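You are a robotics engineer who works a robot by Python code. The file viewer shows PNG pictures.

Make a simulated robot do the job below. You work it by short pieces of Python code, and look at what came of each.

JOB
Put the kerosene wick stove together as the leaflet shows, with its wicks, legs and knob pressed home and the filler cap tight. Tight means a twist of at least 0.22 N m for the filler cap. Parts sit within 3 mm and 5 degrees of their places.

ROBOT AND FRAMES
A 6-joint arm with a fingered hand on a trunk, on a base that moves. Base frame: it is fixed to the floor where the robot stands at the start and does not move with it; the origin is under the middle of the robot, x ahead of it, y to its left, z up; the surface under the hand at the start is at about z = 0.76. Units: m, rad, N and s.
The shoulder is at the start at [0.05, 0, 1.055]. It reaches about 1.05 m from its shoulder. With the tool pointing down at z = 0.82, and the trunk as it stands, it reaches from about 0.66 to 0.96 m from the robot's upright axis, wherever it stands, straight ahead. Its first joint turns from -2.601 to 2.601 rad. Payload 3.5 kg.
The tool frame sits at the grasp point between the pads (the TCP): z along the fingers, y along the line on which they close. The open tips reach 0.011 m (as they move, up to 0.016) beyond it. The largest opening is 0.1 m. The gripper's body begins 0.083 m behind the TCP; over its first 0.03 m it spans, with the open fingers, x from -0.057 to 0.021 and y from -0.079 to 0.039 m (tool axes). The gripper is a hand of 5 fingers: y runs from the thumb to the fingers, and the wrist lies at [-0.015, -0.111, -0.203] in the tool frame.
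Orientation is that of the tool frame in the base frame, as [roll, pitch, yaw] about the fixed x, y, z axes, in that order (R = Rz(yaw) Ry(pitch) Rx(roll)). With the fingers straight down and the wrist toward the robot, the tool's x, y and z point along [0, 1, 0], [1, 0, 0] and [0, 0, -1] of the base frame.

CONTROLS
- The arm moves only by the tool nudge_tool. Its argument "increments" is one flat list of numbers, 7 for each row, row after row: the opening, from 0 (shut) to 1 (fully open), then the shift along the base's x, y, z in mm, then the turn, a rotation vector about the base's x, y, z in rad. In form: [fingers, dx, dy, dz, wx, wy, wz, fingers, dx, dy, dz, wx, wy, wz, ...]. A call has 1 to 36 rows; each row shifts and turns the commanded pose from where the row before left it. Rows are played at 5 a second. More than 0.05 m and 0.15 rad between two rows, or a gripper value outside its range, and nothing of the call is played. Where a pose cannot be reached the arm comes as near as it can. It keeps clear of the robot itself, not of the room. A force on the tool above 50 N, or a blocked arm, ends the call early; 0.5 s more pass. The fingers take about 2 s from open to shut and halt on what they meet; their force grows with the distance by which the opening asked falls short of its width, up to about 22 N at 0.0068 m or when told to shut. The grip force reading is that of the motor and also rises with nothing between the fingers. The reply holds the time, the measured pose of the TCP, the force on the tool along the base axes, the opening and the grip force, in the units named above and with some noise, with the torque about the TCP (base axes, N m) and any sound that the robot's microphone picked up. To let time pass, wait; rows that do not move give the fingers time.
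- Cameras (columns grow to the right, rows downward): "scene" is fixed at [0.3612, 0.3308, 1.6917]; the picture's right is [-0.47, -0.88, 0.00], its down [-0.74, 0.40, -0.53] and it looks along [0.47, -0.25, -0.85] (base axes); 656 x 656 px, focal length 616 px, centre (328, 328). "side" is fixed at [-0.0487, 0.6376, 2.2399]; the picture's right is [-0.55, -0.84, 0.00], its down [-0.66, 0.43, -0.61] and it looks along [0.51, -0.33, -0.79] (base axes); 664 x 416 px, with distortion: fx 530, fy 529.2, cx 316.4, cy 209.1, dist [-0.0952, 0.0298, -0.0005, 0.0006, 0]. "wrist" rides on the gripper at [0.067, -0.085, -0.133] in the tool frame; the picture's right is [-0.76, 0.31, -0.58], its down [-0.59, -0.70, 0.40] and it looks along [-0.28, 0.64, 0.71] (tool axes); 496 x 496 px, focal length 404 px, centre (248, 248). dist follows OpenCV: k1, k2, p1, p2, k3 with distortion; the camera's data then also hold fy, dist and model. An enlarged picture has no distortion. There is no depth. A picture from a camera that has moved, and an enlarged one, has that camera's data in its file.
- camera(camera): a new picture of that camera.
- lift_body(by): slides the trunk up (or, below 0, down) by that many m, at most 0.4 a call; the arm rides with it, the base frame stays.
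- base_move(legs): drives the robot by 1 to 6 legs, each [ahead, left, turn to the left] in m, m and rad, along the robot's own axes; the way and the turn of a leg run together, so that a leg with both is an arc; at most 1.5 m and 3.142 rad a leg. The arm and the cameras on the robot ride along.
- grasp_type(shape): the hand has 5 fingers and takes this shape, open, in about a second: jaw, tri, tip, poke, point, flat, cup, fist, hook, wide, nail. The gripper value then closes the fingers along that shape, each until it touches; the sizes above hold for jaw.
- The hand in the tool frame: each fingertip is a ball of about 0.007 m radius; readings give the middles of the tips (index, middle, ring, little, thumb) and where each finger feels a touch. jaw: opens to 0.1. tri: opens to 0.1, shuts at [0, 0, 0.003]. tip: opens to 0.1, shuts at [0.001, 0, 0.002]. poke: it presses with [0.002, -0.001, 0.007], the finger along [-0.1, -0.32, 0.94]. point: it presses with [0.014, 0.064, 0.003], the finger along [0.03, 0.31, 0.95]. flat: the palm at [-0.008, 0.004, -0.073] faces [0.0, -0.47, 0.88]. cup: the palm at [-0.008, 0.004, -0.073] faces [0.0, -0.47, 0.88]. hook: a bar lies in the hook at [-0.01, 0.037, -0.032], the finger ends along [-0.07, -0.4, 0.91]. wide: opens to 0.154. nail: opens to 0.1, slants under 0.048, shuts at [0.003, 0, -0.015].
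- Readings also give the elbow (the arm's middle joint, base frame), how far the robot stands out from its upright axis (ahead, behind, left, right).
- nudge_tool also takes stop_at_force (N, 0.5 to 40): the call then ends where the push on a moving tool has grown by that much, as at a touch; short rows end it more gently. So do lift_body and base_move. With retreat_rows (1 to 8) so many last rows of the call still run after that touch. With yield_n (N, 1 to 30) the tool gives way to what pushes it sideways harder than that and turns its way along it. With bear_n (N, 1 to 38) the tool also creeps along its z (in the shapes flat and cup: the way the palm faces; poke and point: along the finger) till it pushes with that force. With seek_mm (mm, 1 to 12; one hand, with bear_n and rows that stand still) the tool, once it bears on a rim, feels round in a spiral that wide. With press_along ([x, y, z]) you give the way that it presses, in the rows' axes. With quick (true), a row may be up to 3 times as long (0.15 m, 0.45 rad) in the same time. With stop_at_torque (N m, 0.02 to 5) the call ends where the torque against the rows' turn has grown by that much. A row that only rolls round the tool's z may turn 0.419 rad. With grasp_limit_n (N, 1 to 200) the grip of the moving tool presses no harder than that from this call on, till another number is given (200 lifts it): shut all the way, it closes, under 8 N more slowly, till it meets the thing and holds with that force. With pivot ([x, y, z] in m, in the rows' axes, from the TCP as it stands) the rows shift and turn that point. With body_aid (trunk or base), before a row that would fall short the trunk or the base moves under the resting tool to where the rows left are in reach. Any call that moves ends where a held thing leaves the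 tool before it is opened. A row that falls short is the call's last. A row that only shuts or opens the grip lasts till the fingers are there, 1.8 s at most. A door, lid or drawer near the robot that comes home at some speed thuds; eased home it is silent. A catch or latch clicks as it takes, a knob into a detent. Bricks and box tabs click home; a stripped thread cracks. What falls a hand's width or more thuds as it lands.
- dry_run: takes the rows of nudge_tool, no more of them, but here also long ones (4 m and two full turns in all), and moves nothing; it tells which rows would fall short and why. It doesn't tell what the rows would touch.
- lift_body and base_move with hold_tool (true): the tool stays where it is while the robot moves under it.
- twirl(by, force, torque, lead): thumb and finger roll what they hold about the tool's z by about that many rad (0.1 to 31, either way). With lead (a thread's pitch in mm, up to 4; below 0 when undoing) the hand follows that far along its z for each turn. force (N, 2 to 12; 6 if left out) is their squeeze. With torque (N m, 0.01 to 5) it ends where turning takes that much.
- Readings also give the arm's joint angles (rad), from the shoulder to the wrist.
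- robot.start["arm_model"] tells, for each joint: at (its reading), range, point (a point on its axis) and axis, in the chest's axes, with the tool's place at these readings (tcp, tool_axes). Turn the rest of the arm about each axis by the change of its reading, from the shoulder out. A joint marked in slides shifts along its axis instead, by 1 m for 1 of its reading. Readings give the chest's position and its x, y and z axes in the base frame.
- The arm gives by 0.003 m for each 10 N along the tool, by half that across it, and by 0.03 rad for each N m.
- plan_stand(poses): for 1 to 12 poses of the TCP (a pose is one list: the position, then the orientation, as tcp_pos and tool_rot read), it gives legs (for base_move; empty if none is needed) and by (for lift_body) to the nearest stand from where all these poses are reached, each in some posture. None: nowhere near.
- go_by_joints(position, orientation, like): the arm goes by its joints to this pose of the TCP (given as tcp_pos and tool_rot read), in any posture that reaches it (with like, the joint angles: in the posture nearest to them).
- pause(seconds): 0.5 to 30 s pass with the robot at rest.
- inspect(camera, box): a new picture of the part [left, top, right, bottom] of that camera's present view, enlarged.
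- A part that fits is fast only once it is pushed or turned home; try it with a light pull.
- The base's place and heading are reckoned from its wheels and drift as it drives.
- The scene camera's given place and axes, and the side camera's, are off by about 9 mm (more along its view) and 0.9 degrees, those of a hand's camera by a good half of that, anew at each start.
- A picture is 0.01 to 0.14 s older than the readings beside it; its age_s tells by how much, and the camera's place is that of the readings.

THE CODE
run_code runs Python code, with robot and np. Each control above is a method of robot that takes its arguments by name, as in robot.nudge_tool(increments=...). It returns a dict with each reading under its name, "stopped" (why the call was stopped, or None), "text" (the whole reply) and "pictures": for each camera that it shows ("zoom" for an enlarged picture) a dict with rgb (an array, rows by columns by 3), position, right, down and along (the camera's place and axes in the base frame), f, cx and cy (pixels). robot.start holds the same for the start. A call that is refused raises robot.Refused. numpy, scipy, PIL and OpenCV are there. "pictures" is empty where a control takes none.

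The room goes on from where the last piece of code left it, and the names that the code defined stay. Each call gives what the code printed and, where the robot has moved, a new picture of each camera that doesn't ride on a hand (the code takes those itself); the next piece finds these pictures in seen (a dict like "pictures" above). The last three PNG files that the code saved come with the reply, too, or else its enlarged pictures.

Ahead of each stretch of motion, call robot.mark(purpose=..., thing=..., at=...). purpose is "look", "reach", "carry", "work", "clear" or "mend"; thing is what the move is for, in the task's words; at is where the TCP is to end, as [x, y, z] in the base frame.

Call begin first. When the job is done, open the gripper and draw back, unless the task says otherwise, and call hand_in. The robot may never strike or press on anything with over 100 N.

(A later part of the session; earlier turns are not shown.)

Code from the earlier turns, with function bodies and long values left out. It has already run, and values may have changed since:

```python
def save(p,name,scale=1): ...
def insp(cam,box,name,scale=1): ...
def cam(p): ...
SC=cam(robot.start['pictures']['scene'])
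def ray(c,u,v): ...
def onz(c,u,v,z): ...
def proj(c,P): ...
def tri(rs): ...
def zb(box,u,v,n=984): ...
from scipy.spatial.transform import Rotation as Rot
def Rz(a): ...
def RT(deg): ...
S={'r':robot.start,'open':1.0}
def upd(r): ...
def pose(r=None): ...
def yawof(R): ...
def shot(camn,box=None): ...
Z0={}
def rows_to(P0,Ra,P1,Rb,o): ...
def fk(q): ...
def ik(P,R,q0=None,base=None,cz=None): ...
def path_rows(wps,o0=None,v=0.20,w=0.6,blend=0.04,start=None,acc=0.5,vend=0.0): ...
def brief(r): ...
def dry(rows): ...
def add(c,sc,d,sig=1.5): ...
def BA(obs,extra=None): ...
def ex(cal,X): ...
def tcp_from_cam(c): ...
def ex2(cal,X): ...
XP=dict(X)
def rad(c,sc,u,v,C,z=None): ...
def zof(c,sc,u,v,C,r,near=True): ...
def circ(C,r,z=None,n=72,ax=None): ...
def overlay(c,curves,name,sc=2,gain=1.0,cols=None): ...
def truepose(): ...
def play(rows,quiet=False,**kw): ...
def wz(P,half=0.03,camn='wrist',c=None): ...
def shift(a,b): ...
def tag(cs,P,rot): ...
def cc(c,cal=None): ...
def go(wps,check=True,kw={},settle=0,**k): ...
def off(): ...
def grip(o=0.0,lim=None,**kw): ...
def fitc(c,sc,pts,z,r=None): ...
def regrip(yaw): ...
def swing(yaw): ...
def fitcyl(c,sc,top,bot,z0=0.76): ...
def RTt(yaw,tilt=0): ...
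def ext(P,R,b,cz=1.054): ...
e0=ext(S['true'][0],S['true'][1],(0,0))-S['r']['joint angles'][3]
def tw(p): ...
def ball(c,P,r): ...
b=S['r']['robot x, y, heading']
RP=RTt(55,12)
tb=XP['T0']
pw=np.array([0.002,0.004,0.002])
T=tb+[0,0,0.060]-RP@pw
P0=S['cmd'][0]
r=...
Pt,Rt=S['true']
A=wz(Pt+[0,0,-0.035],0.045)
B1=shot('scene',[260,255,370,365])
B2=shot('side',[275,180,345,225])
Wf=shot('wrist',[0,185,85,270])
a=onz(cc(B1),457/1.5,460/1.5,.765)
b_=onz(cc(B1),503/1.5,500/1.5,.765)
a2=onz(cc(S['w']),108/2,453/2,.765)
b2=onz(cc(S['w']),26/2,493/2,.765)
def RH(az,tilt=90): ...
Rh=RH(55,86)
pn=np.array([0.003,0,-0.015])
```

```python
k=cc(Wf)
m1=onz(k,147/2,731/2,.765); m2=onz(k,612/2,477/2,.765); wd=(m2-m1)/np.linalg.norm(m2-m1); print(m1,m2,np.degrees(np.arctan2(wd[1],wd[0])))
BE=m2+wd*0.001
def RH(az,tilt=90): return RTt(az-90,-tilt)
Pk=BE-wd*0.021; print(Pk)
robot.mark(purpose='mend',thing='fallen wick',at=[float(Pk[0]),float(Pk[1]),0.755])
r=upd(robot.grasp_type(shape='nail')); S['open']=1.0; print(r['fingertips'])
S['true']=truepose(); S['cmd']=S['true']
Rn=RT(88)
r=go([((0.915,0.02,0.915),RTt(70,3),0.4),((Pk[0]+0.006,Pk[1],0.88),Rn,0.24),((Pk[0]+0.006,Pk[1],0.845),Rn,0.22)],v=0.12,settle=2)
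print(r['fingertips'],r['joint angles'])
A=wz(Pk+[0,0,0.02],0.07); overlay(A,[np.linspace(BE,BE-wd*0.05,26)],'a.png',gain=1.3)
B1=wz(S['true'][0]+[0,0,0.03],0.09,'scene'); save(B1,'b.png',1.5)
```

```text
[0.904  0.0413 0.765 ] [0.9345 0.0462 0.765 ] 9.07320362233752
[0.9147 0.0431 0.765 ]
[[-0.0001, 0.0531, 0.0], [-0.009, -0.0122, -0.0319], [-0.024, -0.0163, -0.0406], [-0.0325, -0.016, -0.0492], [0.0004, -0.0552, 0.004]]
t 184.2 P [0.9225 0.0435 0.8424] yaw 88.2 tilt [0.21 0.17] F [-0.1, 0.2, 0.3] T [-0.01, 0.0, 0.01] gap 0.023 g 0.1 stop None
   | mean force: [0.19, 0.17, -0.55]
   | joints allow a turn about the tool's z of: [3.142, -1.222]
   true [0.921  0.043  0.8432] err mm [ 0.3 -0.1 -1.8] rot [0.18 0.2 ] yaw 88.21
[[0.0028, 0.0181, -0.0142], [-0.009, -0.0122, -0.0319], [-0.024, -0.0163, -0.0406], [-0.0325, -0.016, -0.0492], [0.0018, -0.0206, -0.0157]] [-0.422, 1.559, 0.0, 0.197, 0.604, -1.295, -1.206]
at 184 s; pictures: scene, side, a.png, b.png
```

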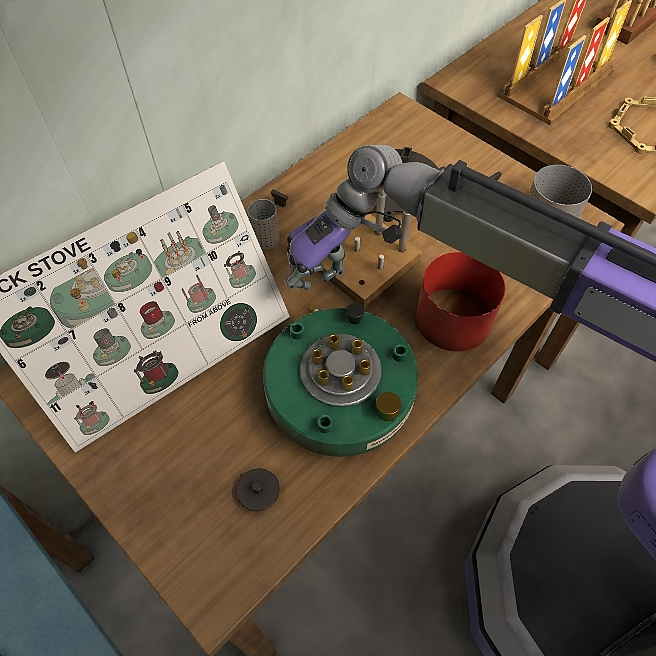

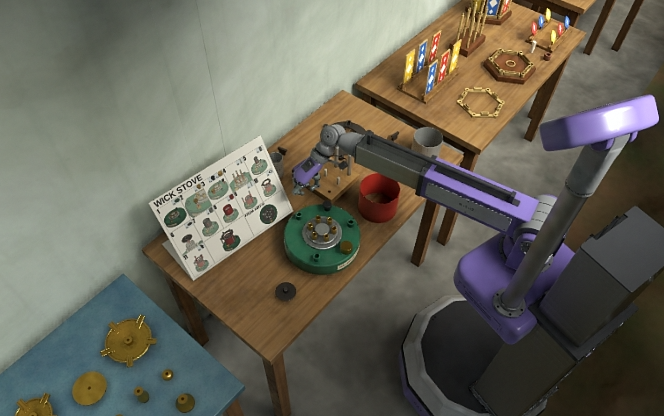

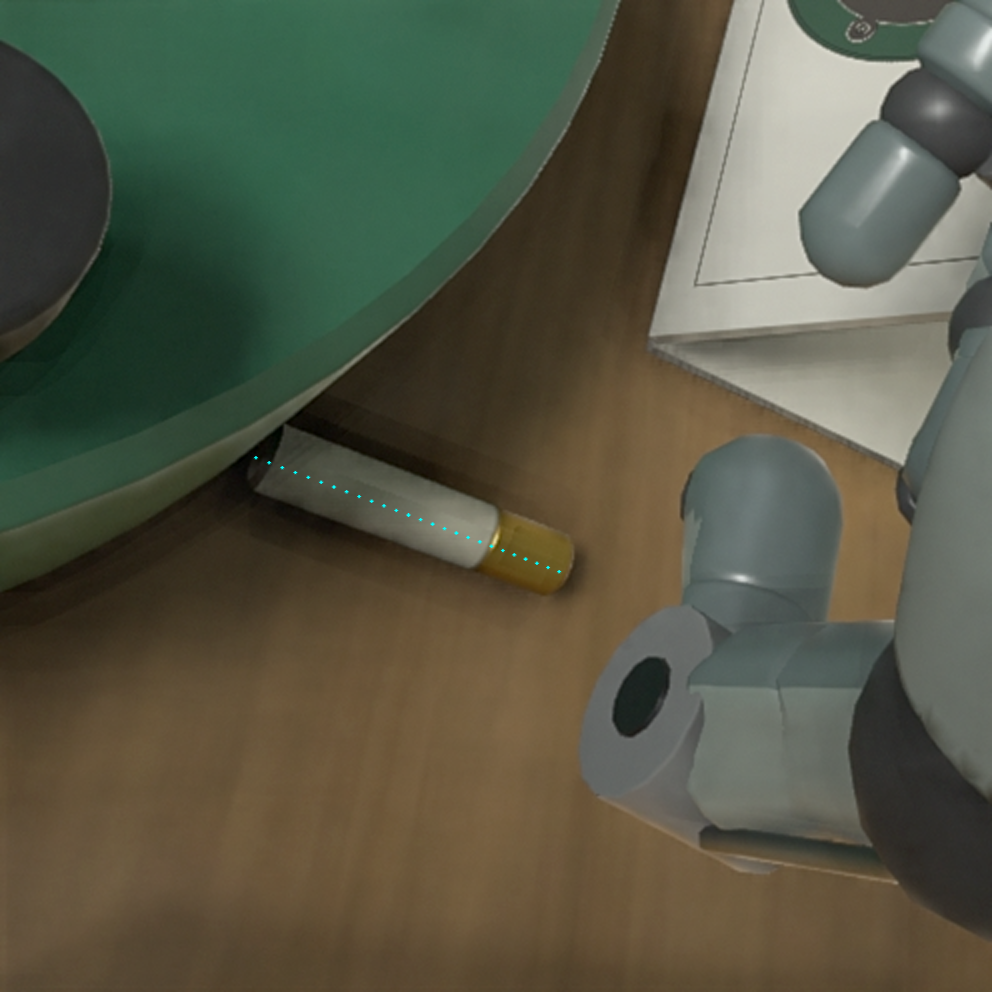

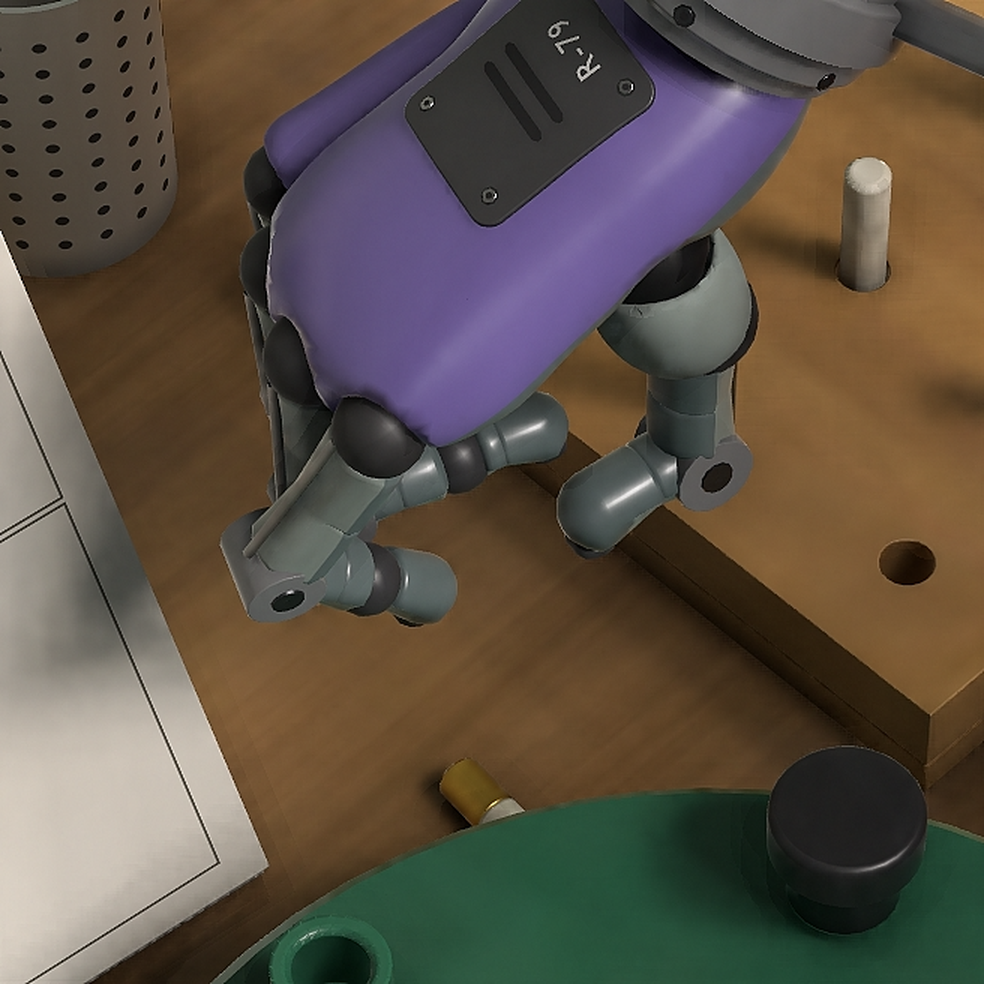

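```python
Pt,Rt=S['true']
th=tri([ray(cc(A),641/2,697/2),ray(cc(B1),717/1.5,477/1.5)]); print('thumb cap',Rt.T@(th[0]-Pt),th[1])
print('leaflet corner',onz(cc(A),650/2,347/2,0.76),onz(cc(B1),268/1.5,868/1.5,0.762))
o,d=ray(cc(B1),288/1.5,600/1.5)
for t in np.arange(0.93,1.0,0.01): print(Rt.T@(o+d*t/ -d[2]*0.85-Pt))
ww=[onz(cc(A),u/2,v/2,.765) for u,v in [(268,460),(488,537),(560,562)]]; print(ww)
save(S['w'],'a.png',2)
```

```text
thumb cap [ 0.0099 -0.0428 -0.0206] [np.float64(1.833954955624437e-05), np.float64(1.833954955593325e-05)]
leaflet corner [0.9366 0.0926 0.76  ] [0.9351 0.0898 0.762 ]
[ 0.0232  0.0521 -0.0564]
[ 0.0173  0.0498 -0.0479]
[ 0.0114  0.0474 -0.0394]
[ 0.0056  0.0451 -0.0309]
[-0.0003  0.0427 -0.0225]
[-0.0062  0.0404 -0.014 ]
[-0.0121  0.038  -0.0055]
[array([0.8877, 0.0391, 0.765 ]), array([0.9225, 0.0455, 0.765 ]), array([0.935 , 0.0478, 0.765 ])]
at 184 s; pictures: a.png
```

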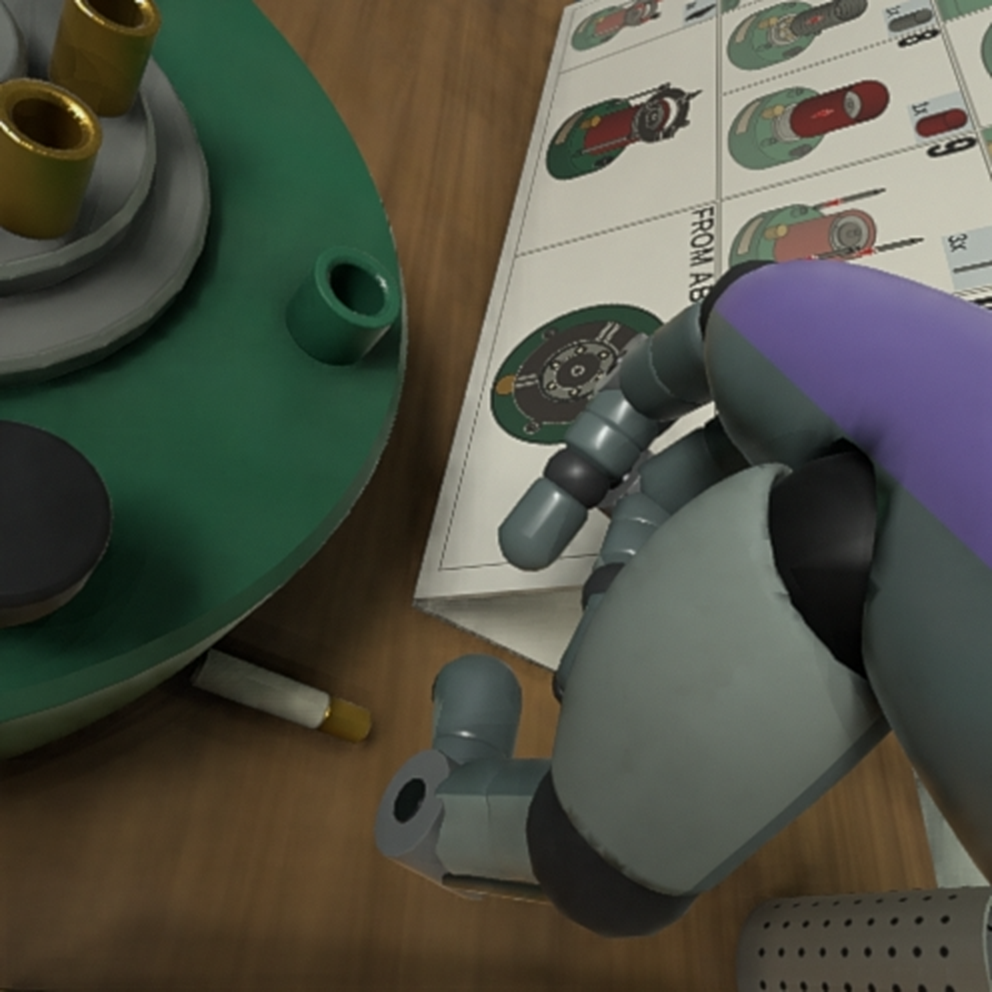

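```python
Rn=RT(90)
T=np.array([0.9190,0.0448,0.775])
r=go([((0.9205,0.044,0.82)+off(),Rn,0.22),(T+off(),Rn,0.22)],v=0.06,kw=dict(stop_at_force=4))
if not r['stopped']:
    r=play([[0.22,0,0,-3,0,0,0]]*11,stop_at_force=3)
print(r['fingertips'])
A=wz(Pk,0.045); save(A,'a.png',2)
```

```text
t 187.3 P [0.9197 0.0456 0.7737] yaw 89.9 tilt [0.09 0.4 ] F [0.0, -0.2, -0.1] T [0.0, 0.01, -0.03] gap 0.0229 g 0.0 stop None
   | joints allow a turn about the tool's z of: [3.491, -1.396]
   true [0.9189 0.0465 0.775 ] err mm [ 0.2  1.6 -1.7] rot [0.16 0.42] yaw 89.83
t 189.8 P [0.9197 0.0468 0.7542] yaw 89.9 tilt [0.09 0.4 ] F [-1.3, 0.5, 2.2] T [0.04, -0.02, 0.06] gap 0.0224 g 0.1 stop stopped in row 10: the force on the tool changed by as much as was asked; the commanded pose now lies on the row's line, as far along as the tool got
   | touch: [[0.0059, 0.0167, -0.0059], -, -, -, -]
   | joints allow a turn about the tool's z of: [3.491, -1.222]
   | stopped in row 10: the force on the tool changed by as much as was asked; the commanded pose now lies on the row's line, as far along as the tool got
   true [0.9182 0.0452 0.7544] err mm [0. 0. 0.] rot [0.17 0.39] yaw 89.89
[[0.0028, 0.0181, -0.0142], [-0.009, -0.0122, -0.0319], [-0.024, -0.0163, -0.0406], [-0.0325, -0.016, -0.0492], [0.0017, -0.0196, -0.0154]]
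at 190 s; pictures: scene, side, a.png
```

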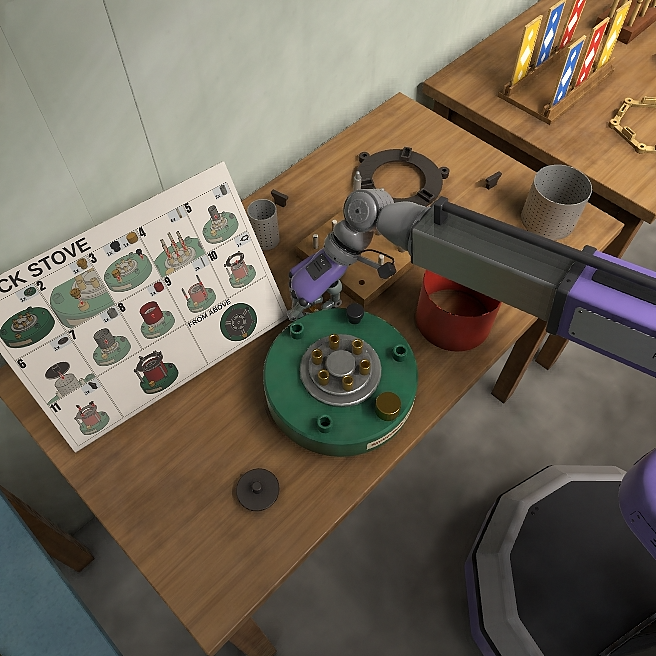

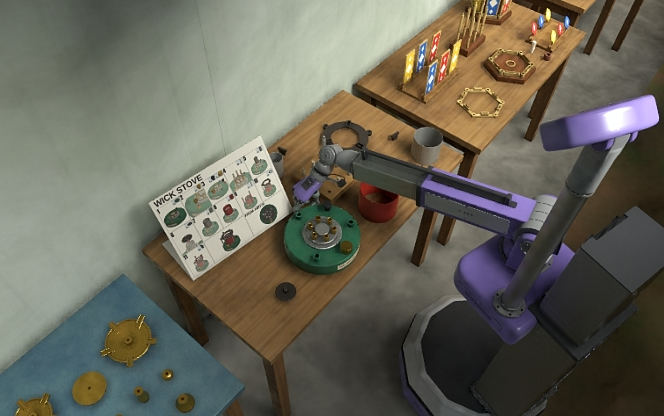

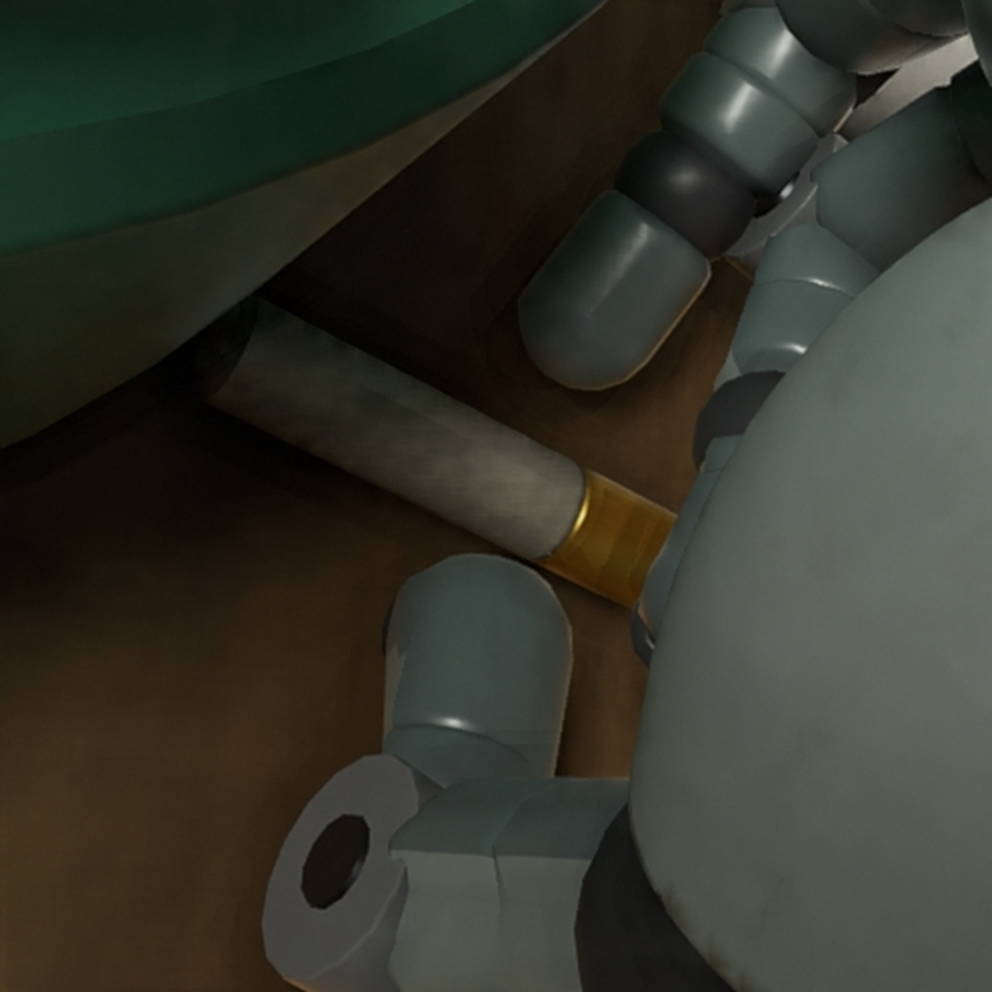

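```python
r=play([[0,0,0,0,0,0,0]]*3,grasp_limit_n=5,bear_n=3); print(r['fingertips'])
A=wz(Pk,0.045); overlay(A,[],'a.png',gain=1.6)
```

```text
t 192.0 P [0.9204 0.0462 0.7541] yaw 89.9 tilt [0.09 0.4 ] F [-0.1, -1.0, 3.2] T [0.01, 0.03, 0.01] gap 0.0026 g 5.2 stop None
   | mean force: [0.33, -0.99, 3.38]
   | touch: [[0.0035, 0.0045, -0.0141], -, -, -, [0.0037, -0.0044, -0.0133]]
   | joints allow a turn about the tool's z of: [3.491, -1.222]
   true [0.9195 0.0439 0.7533] err mm [0. 0. 0.] rot [0.08 0.39] yaw 89.76
[[0.0051, 0.0076, -0.0159], [-0.0071, -0.0166, -0.0454], [-0.0228, -0.019, -0.0515], [-0.0316, -0.0181, -0.059], [0.0031, -0.0105, -0.0156]]
at 192 s; pictures: scene, side, a.png
```

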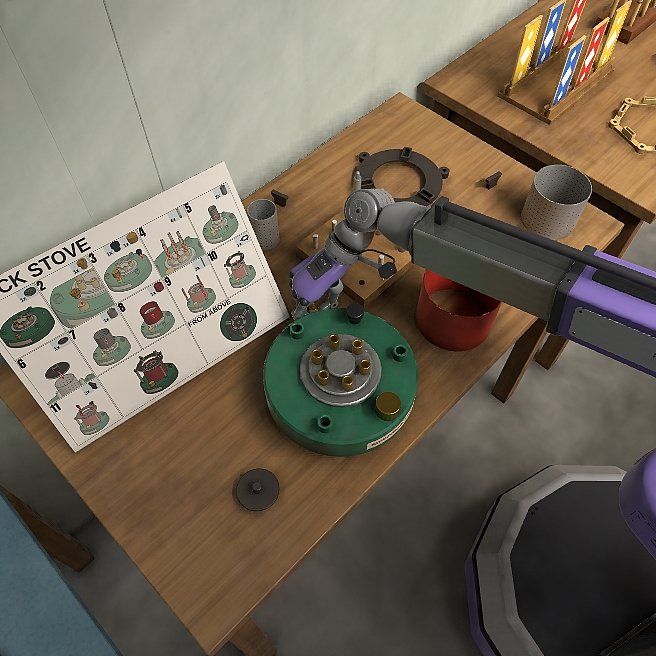

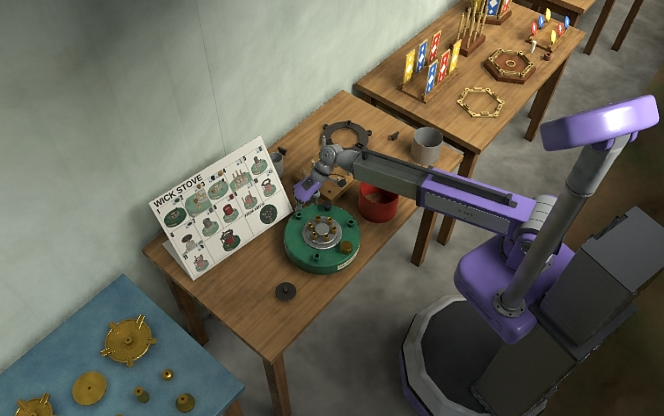

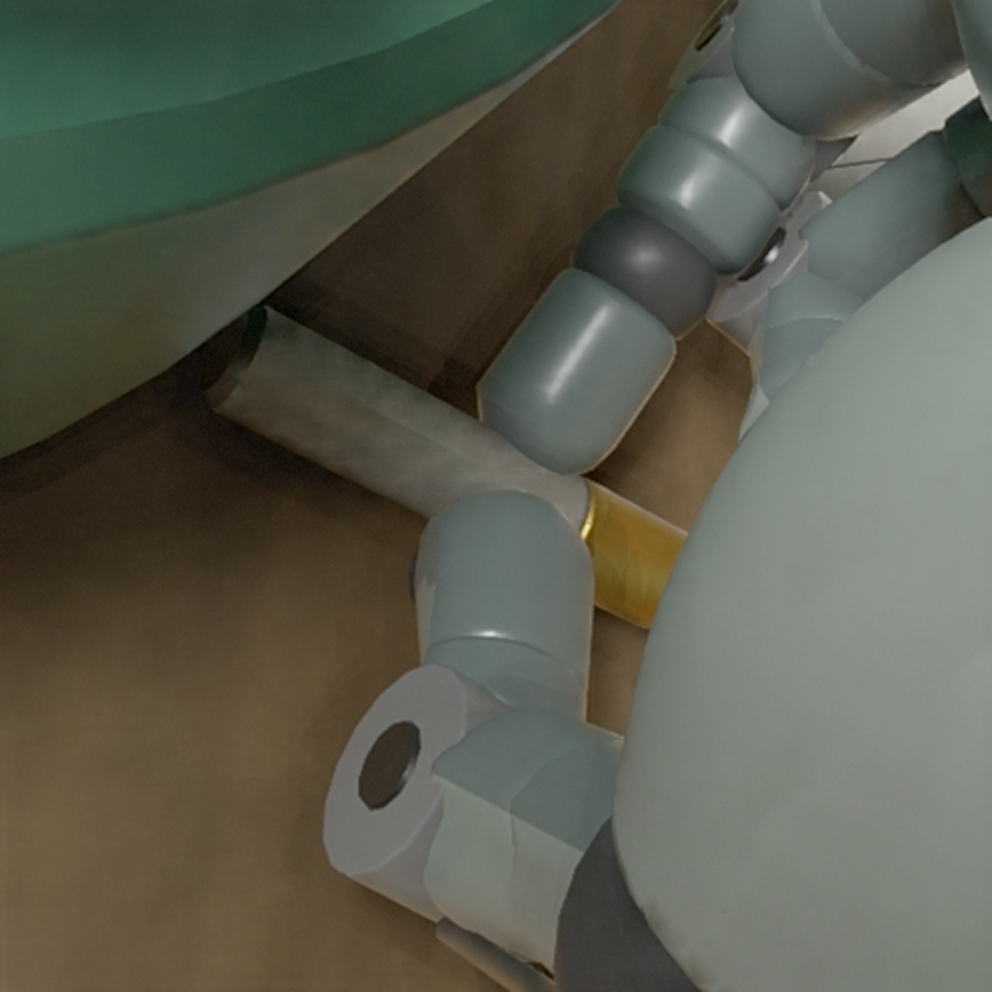

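```python
r=play([[0,1.0,0,4,0,0,0],[0,1.5,0,8,0,0,0],[0,1,0,8,0,0,0],[0,0,0,6,0,0,0],[0,0,0,0,0,0,0],[0,0,0,0,0,0,0]]); print(r['fingertips'])
A=wz(tw([0.003,0,-0.013]),0.045); overlay(A,[],'a.png',gain=1.6)
```

```text
t 193.3 P [0.9227 0.0452 0.7787] yaw 89.9 tilt [0.09 0.4 ] F [-0.4, 0.8, 0.6] T [-0.01, -0.01, 0.01] gap 0.0014 g 5.1 stop None
   | mean force: [0.08, -0.3, -0.26]
   | touch: [[0.0034, 0.0035, -0.0119], -, -, -, [0.0036, -0.0048, -0.0109]]
   | joints allow a turn about the tool's z of: [3.316, -1.222]
   true [0.9232 0.0454 0.7781] err mm [ 0.2  1.5 -1.1] rot [0.01 0.32] yaw 89.90
[[0.0046, 0.0068, -0.0153], [-0.008, -0.0163, -0.0473], [-0.0234, -0.0191, -0.0523], [-0.032, -0.0165, -0.06], [0.0031, -0.0105, -0.0156]]
at 193 s; pictures: scene, side, a.png
```

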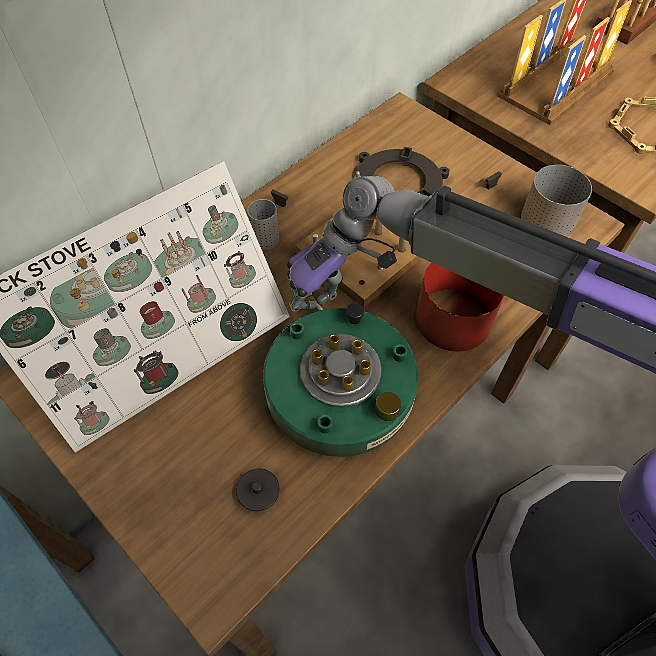

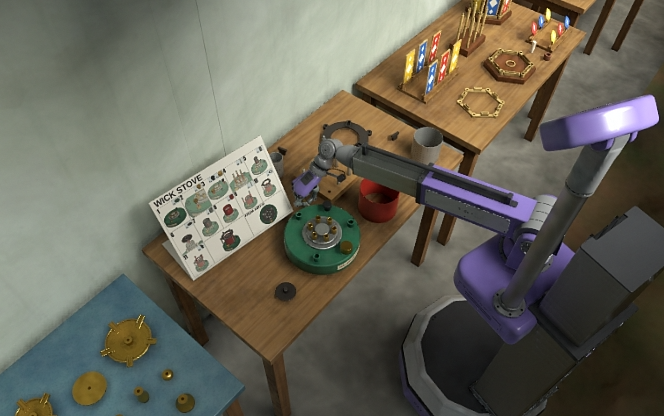

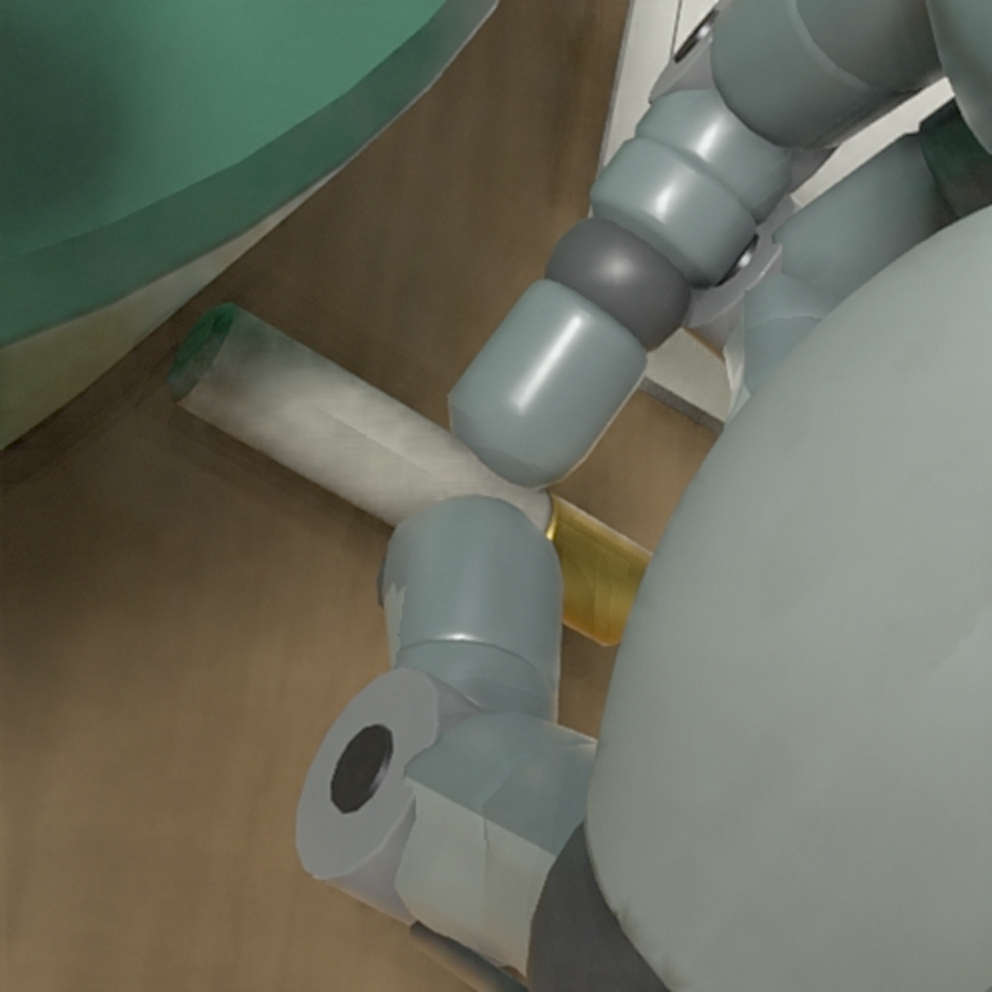

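```python
P0=S['cmd'][0]
robot.mark(purpose='mend',thing='fallen wick',at=[0.79,0.29,0.754])
r=go([(P0+[0.002,0,0.095],None,0),((0.86,0.13,0.885),60,0),((0.795,0.28,0.86),22,0),((0.79,0.29,0.80),15,0),((0.79,0.29,0.766),15,0)],v=0.11,w=0.5,blend=0.03)
if not r['stopped']:
    r=play([[0,0,0,-3,0,0,0]]*8,stop_at_force=2.5)
    r=play([[0.22,0,0,0,0,0,0]])
Pt,Rt=S['true']
A=wz(tw([0.008,0,-0.013]),0.045); overlay(A,[],'a.png',gain=1.4)
```

```text
t 198.3 P [0.79   0.2931 0.7662] yaw 15.7 tilt [-0.43  0.03] F [0.3, 0.2, -0.4] T [-0.02, -0.01, -0.03] gap 0.0009 g 5.4 stop None
   | touch: [[0.0033, 0.0035, -0.0121], -, -, -, [0.0035, -0.005, -0.0104]]
   | joints allow a turn about the tool's z of: [1.047, -2.094]
   true [0.7909 0.2918 0.764 ] err mm [ 0.9  1.8 -2. ] rot [-0.54 -0.03] yaw 15.67
t 199.8 P [0.7899 0.2929 0.7548] yaw 15.7 tilt [-0.43  0.03] F [1.2, -0.2, 0.5] T [0.04, 0.0, 0.01] gap 0.0012 g 4.7 stop stopped in row 5: the force on the tool changed by as much as was asked; the commanded pose now lies on the row's line, as far along as the tool got
   | touch: [[0.0026, 0.0027, -0.0121], -, -, -, [0.0038, -0.0051, -0.011]]
   | joints allow a turn about the tool's z of: [1.047, -2.094]
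   | stopped in row 5: the force on the tool changed by as much as was asked; the commanded pose now lies on the row's line, as far along as the tool got
   true [0.7887 0.2908 0.7554] err mm [0. 0. 0.] rot [-0.36 -0.01] yaw 15.68
t 201.6 P [0.7898 0.2928 0.7545] yaw 15.7 tilt [-0.43  0.03] F [-0.2, 1.0, -0.2] T [0.02, 0.04, -0.04] gap 0.0226 g 0.1 stop None
   | mean force: [0.21, -0.11, 0.61]
   | joints allow a turn about the tool's z of: [1.047, -2.094]
   true [0.7886 0.2908 0.7551] err mm [-0.1 -0.  -0.3] rot [-0.37 -0.01] yaw 15.67
at 202 s; pictures: scene, side, a.png
```

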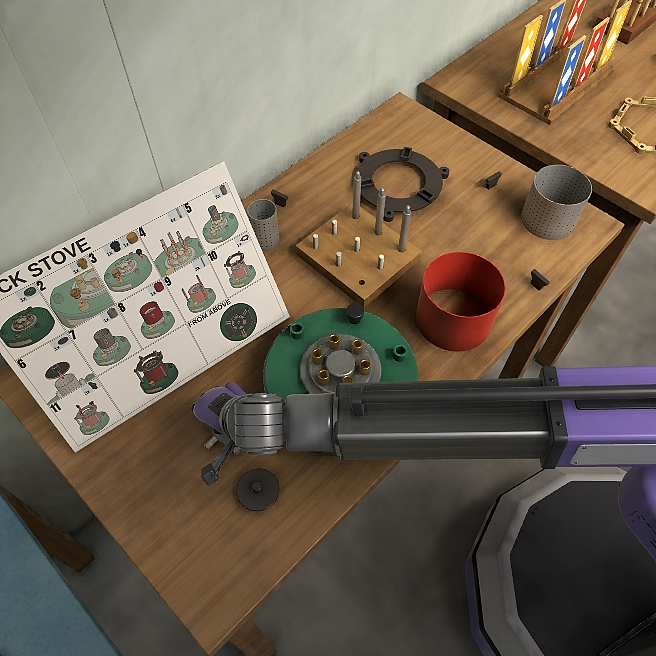

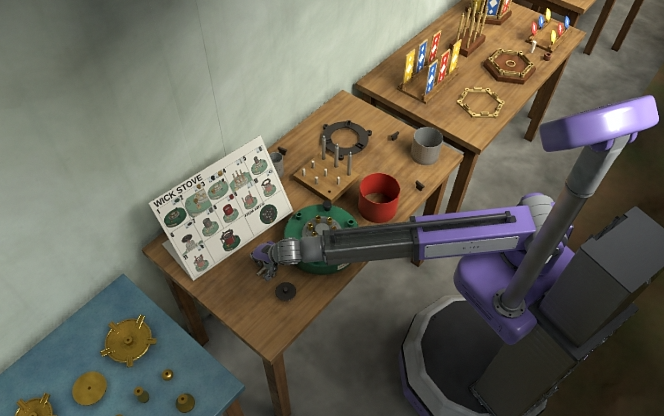

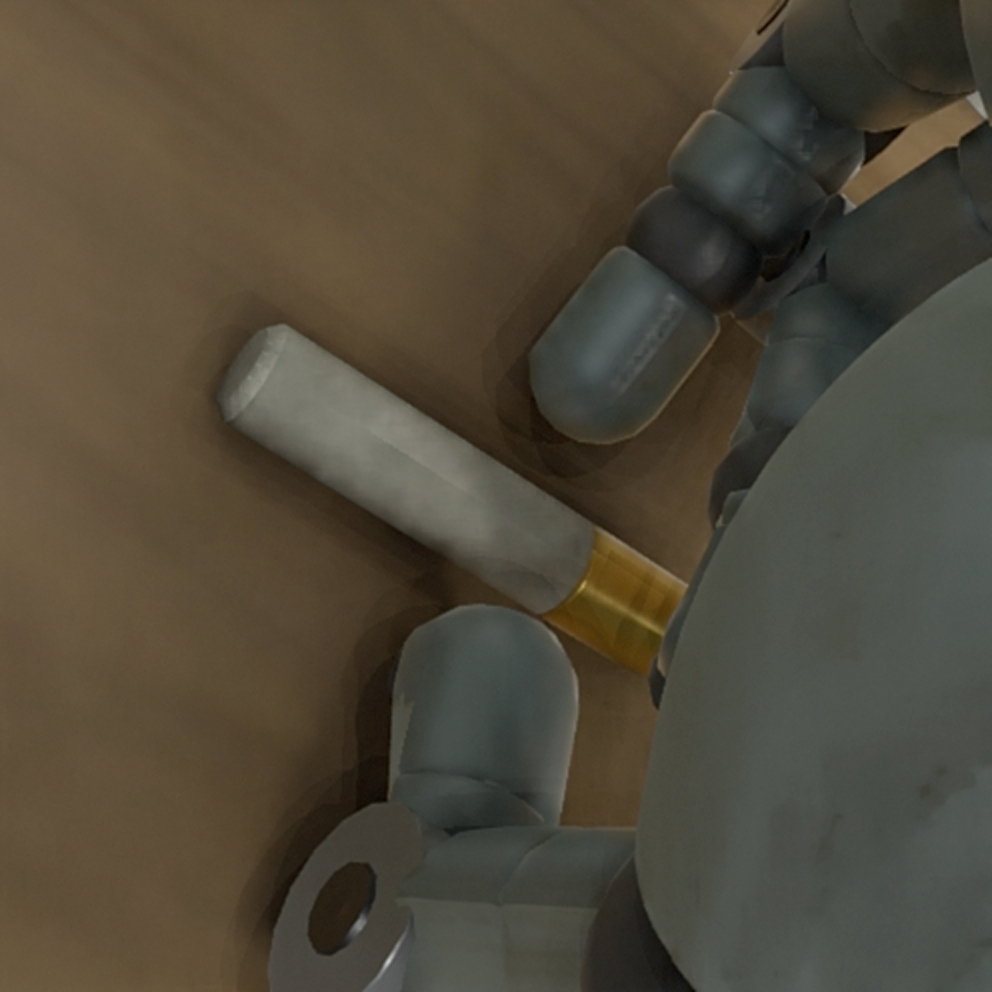

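```python
k=cc(A); Pt,Rt=S['true']
zc=0.7653
m1=onz(k,260/2,374.5/2,zc); m2=onz(k,667.5/2,630.5/2,zc); wd=(m1-m2)/np.linalg.norm(m1-m2)  # brass -> white
WE=onz(k,247/2,366/2,zc); WE=m2+wd*((WE-m2)@wd); fe=onz(k,570/2,570/2,zc)
ywd=np.degrees(np.arctan2(wd[1],wd[0]))-90
print(Rt.T@(WE-Pt),Rt.T@wd,ywd,np.linalg.norm(WE-fe))
Rn=RT(ywd); T=WE-wd*0.0115-Rn@[0.0035,-0.0005,0]; T[2]=Pt[2]
P0=S['cmd'][0]
r=go([((P0+T+off())/2+[0,0,0.004],RT((ywd+15.7)/2),0.22),(T+off()+[0,0,0.0005],Rn,0.22)],v=0.05,w=0.3)
A2=wz(tw([0.0,0,-0.013]),0.045); overlay(A2,[np.linspace(WE,WE-wd*0.05,26)],'a.png',gain=1.4)
r=play([[0.22,0,0,0,0,0,0]]+[[0,0,0,0,0,0,0]]*2,grasp_limit_n=5,bear_n=3); print(r['fingertips'])
Pt,Rt=S['true']; print(Rt.T@(WE-Pt),Rt.T@wd)
A=wz(tw([0.0,0,-0.013]),0.045); overlay(A,[np.linspace(WE,WE-wd*0.05,26)],'b.png',gain=1.4)
```

```text
[ 0.0333 -0.0024 -0.0104] [ 0.9974 -0.0725 -0.0062] 19.830330906359762 0.036562023392813794
t 202.7 P [0.7843 0.3079 0.7549] yaw 19.7 tilt [-0.15 -0.27] F [-0.9, -0.5, -0.1] T [-0.01, 0.01, 0.01] gap 0.0226 g 0.0 stop None
   | joints allow a turn about the tool's z of: [1.047, -1.92]
   true [0.7831 0.3087 0.7558] err mm [ 0.1  0.4 -0. ] rot [-0.11 -0.26] yaw 19.59
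t 205.2 P [0.7844 0.3096 0.7541] yaw 19.7 tilt [-0.11 -0.38] F [-0.5, -0.6, 3.8] T [-0.01, 0.0, 0.0] gap 0.0025 g 4.7 stop None
   | mean force: [-0.11, -0.37, 1.31]
   | touch: [[0.0044, 0.004, -0.0139], -, -, -, [0.0019, -0.0045, -0.0123]]
   | joints allow a turn about the tool's z of: [1.047, -1.92]
   true [0.7831 0.3087 0.754 ] err mm [0. 0. 0.] rot [-0.17 -0.27] yaw 19.51
[[0.0053, 0.0081, -0.0155], [-0.0086, -0.0163, -0.0439], [-0.023, -0.0186, -0.0516], [-0.0316, -0.0173, -0.0605], [0.0017, -0.0103, -0.0151]]
[ 0.0146 -0.0009 -0.0114] [ 1.     -0.0056 -0.0043]
at 205 s; pictures: scene, side, a.png, b.png
```

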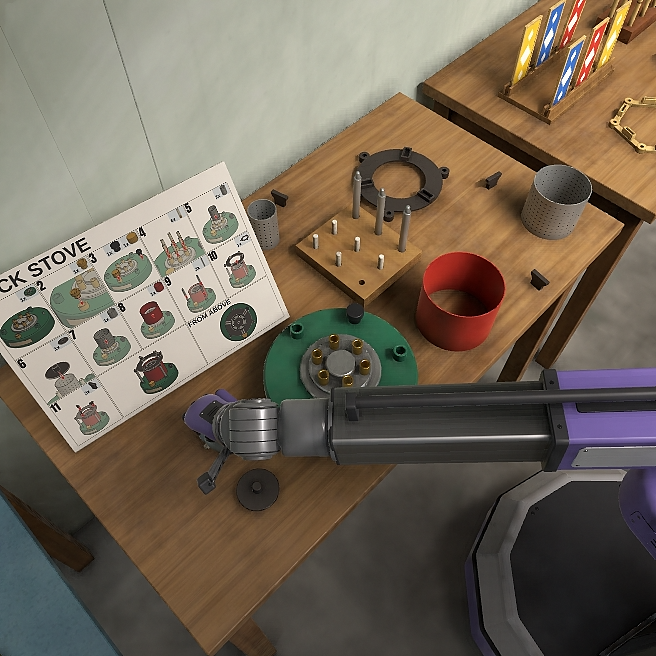

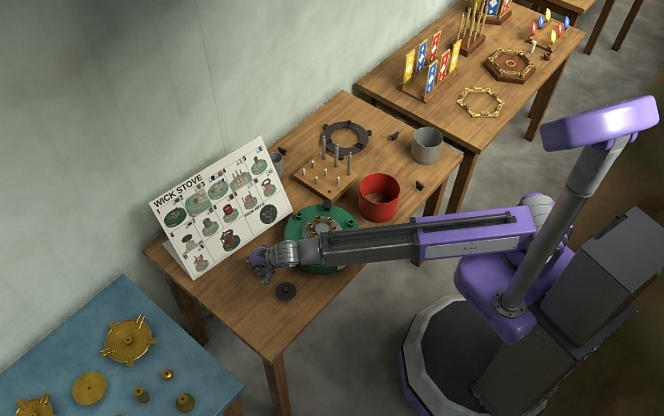

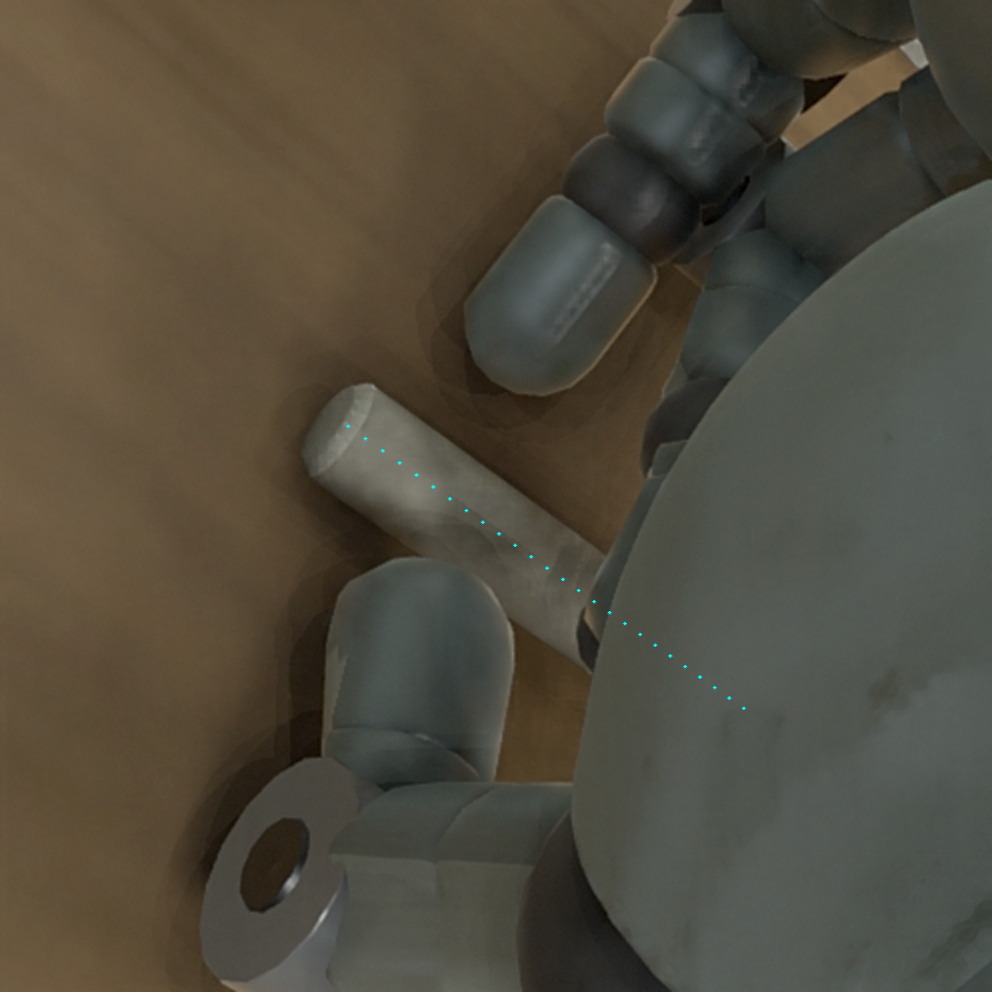

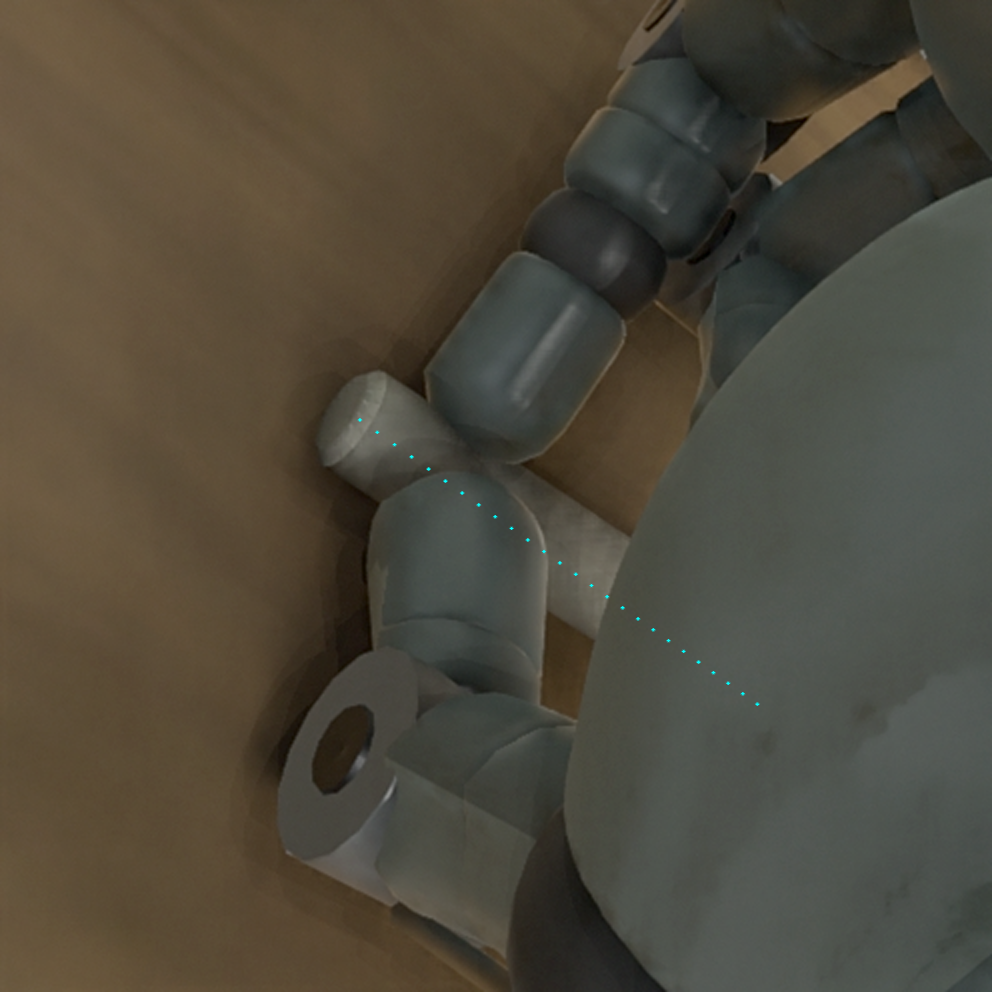

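```python
r=play([[0,0,0,4,0,0,0],[0,0,0,8,0,0,0],[0,0,0,8,0,0,0],[0,0,0,6,0,0,0],[0,0,0,0,0,0,0]]); print(r['fingertips'])
Pt,Rt=S['true']
we=np.array([0.0146,-0.0005,-0.0105])
A=wz(tw([0.0,0,-0.013]),0.035); overlay(A,[np.linspace(tw(we),tw(we-[0.05,0,0]),26)],'a.png',gain=1.4)
be=we-[0.05,0,0]
def ikpath(rows,cz=None,q=None):
    P,R=S['cmd'];q=np.array(S['r']['joint angles']) if q is None else q;out=[]
    for x in rows:
        P=P+np.array(x[1:4])/1000;R=Rot.from_rotvec(x[4:7]).as_matrix()@R
        q=ik(P,R,q0=q,cz=cz);out.append(q)
    return np.array(out)
for az,cz in ((55,1.205),(65,1.205),(75,1.205),(75,1.155)):
    Rh=RH(az,88); T=XP['T2']+[0,0,0.012]-Rh@be
    rows=path_rows([(S['cmd'][0]+[0,0,0.17],None,0),((T[0]+0.01,T[1]+0.06,0.99),RH(az,60),0),(T+[0,0,0.05],Rh,0),(T,Rh,0),(T-[0,0,0.028],Rh,0)],start=S['cmd'],v=0.15,w=0.5)
    Q=ikpath(rows,cz); print(az,cz,len(rows),'\n min',Q.min(0),'\n max',Q.max(0),'\n step',np.abs(np.diff(Q,axis=0)).max(0),'\n end',Q[-1])
```

```text
t 206.4 P [0.7842 0.3096 0.78  ] yaw 19.7 tilt [-0.15 -0.27] F [0.1, 0.0, 0.5] T [-0.01, 0.0, -0.03] gap 0.0023 g 5.0 stop None
   | touch: [[0.0035, 0.0041, -0.0117], -, -, -, [0.0029, -0.0045, -0.0104]]
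   | joints allow a turn about the tool's z of: [1.047, -1.92]
   true [0.7845 0.3083 0.7799] err mm [ 1.5 -0.4 -0.1] rot [-0.13 -0.4 ] yaw 19.61
[[0.0053, 0.0081, -0.0155], [-0.0073, -0.0148, -0.0467], [-0.0224, -0.019, -0.0521], [-0.0319, -0.0168, -0.0601], [0.0017, -0.0103, -0.0151]]
55 1.205 29 
 min [-1.0235  0.848   0.     -0.0254 -2.2955 -0.9954  0.8491] 
 max [-0.9332  1.4877  0.      0.2595 -0.4763 -0.6674  4.0952] 
 step [0.0133 0.0669 0.     0.0216 0.2168 0.063  0.2678] 
 end [-0.9332  0.848   0.      0.0287 -2.2955 -0.8919  4.0952]
65 1.205 28 
 min [-1.0235  0.8297  0.     -0.0383 -2.6296 -0.9952  0.8491] 
 max [-0.8369  1.4879  0.      0.2595 -0.4707 -0.4305  4.3218] 
 step [0.0179 0.0685 0.     0.0235 0.3406 0.0959 0.3912] 
 end [-0.837   0.8297  0.      0.0185 -2.6296 -0.7791  4.3218]
75 1.205 27 
 min [-1.0235  0.825   0.     -0.0434 -3.0322 -0.9958  0.8486] 
 max [-0.732   1.4885  0.      0.2595 -0.435  -0.1912  4.6116] 
 step [0.0249 0.0687 0.     0.0253 0.6796 0.1353 0.7292] 
 end [-0.732   0.825   0.      0.0159 -3.0322 -0.7203  4.6116]
75 1.155 27 
 min [-1.0234  0.9043  0.     -0.0647 -3.0211 -1.0588  0.8116] 
 max [-0.7319  1.5626  0.      0.2467 -0.401  -0.1776  4.5972] 
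 step [0.0249 0.0713 0.     0.0256 0.8656 0.135  0.9174] 
 end [-0.732   0.9043  0.     -0.0165 -3.0211 -0.6415  4.5972]
at 206 s; pictures: scene, side, a.png
```

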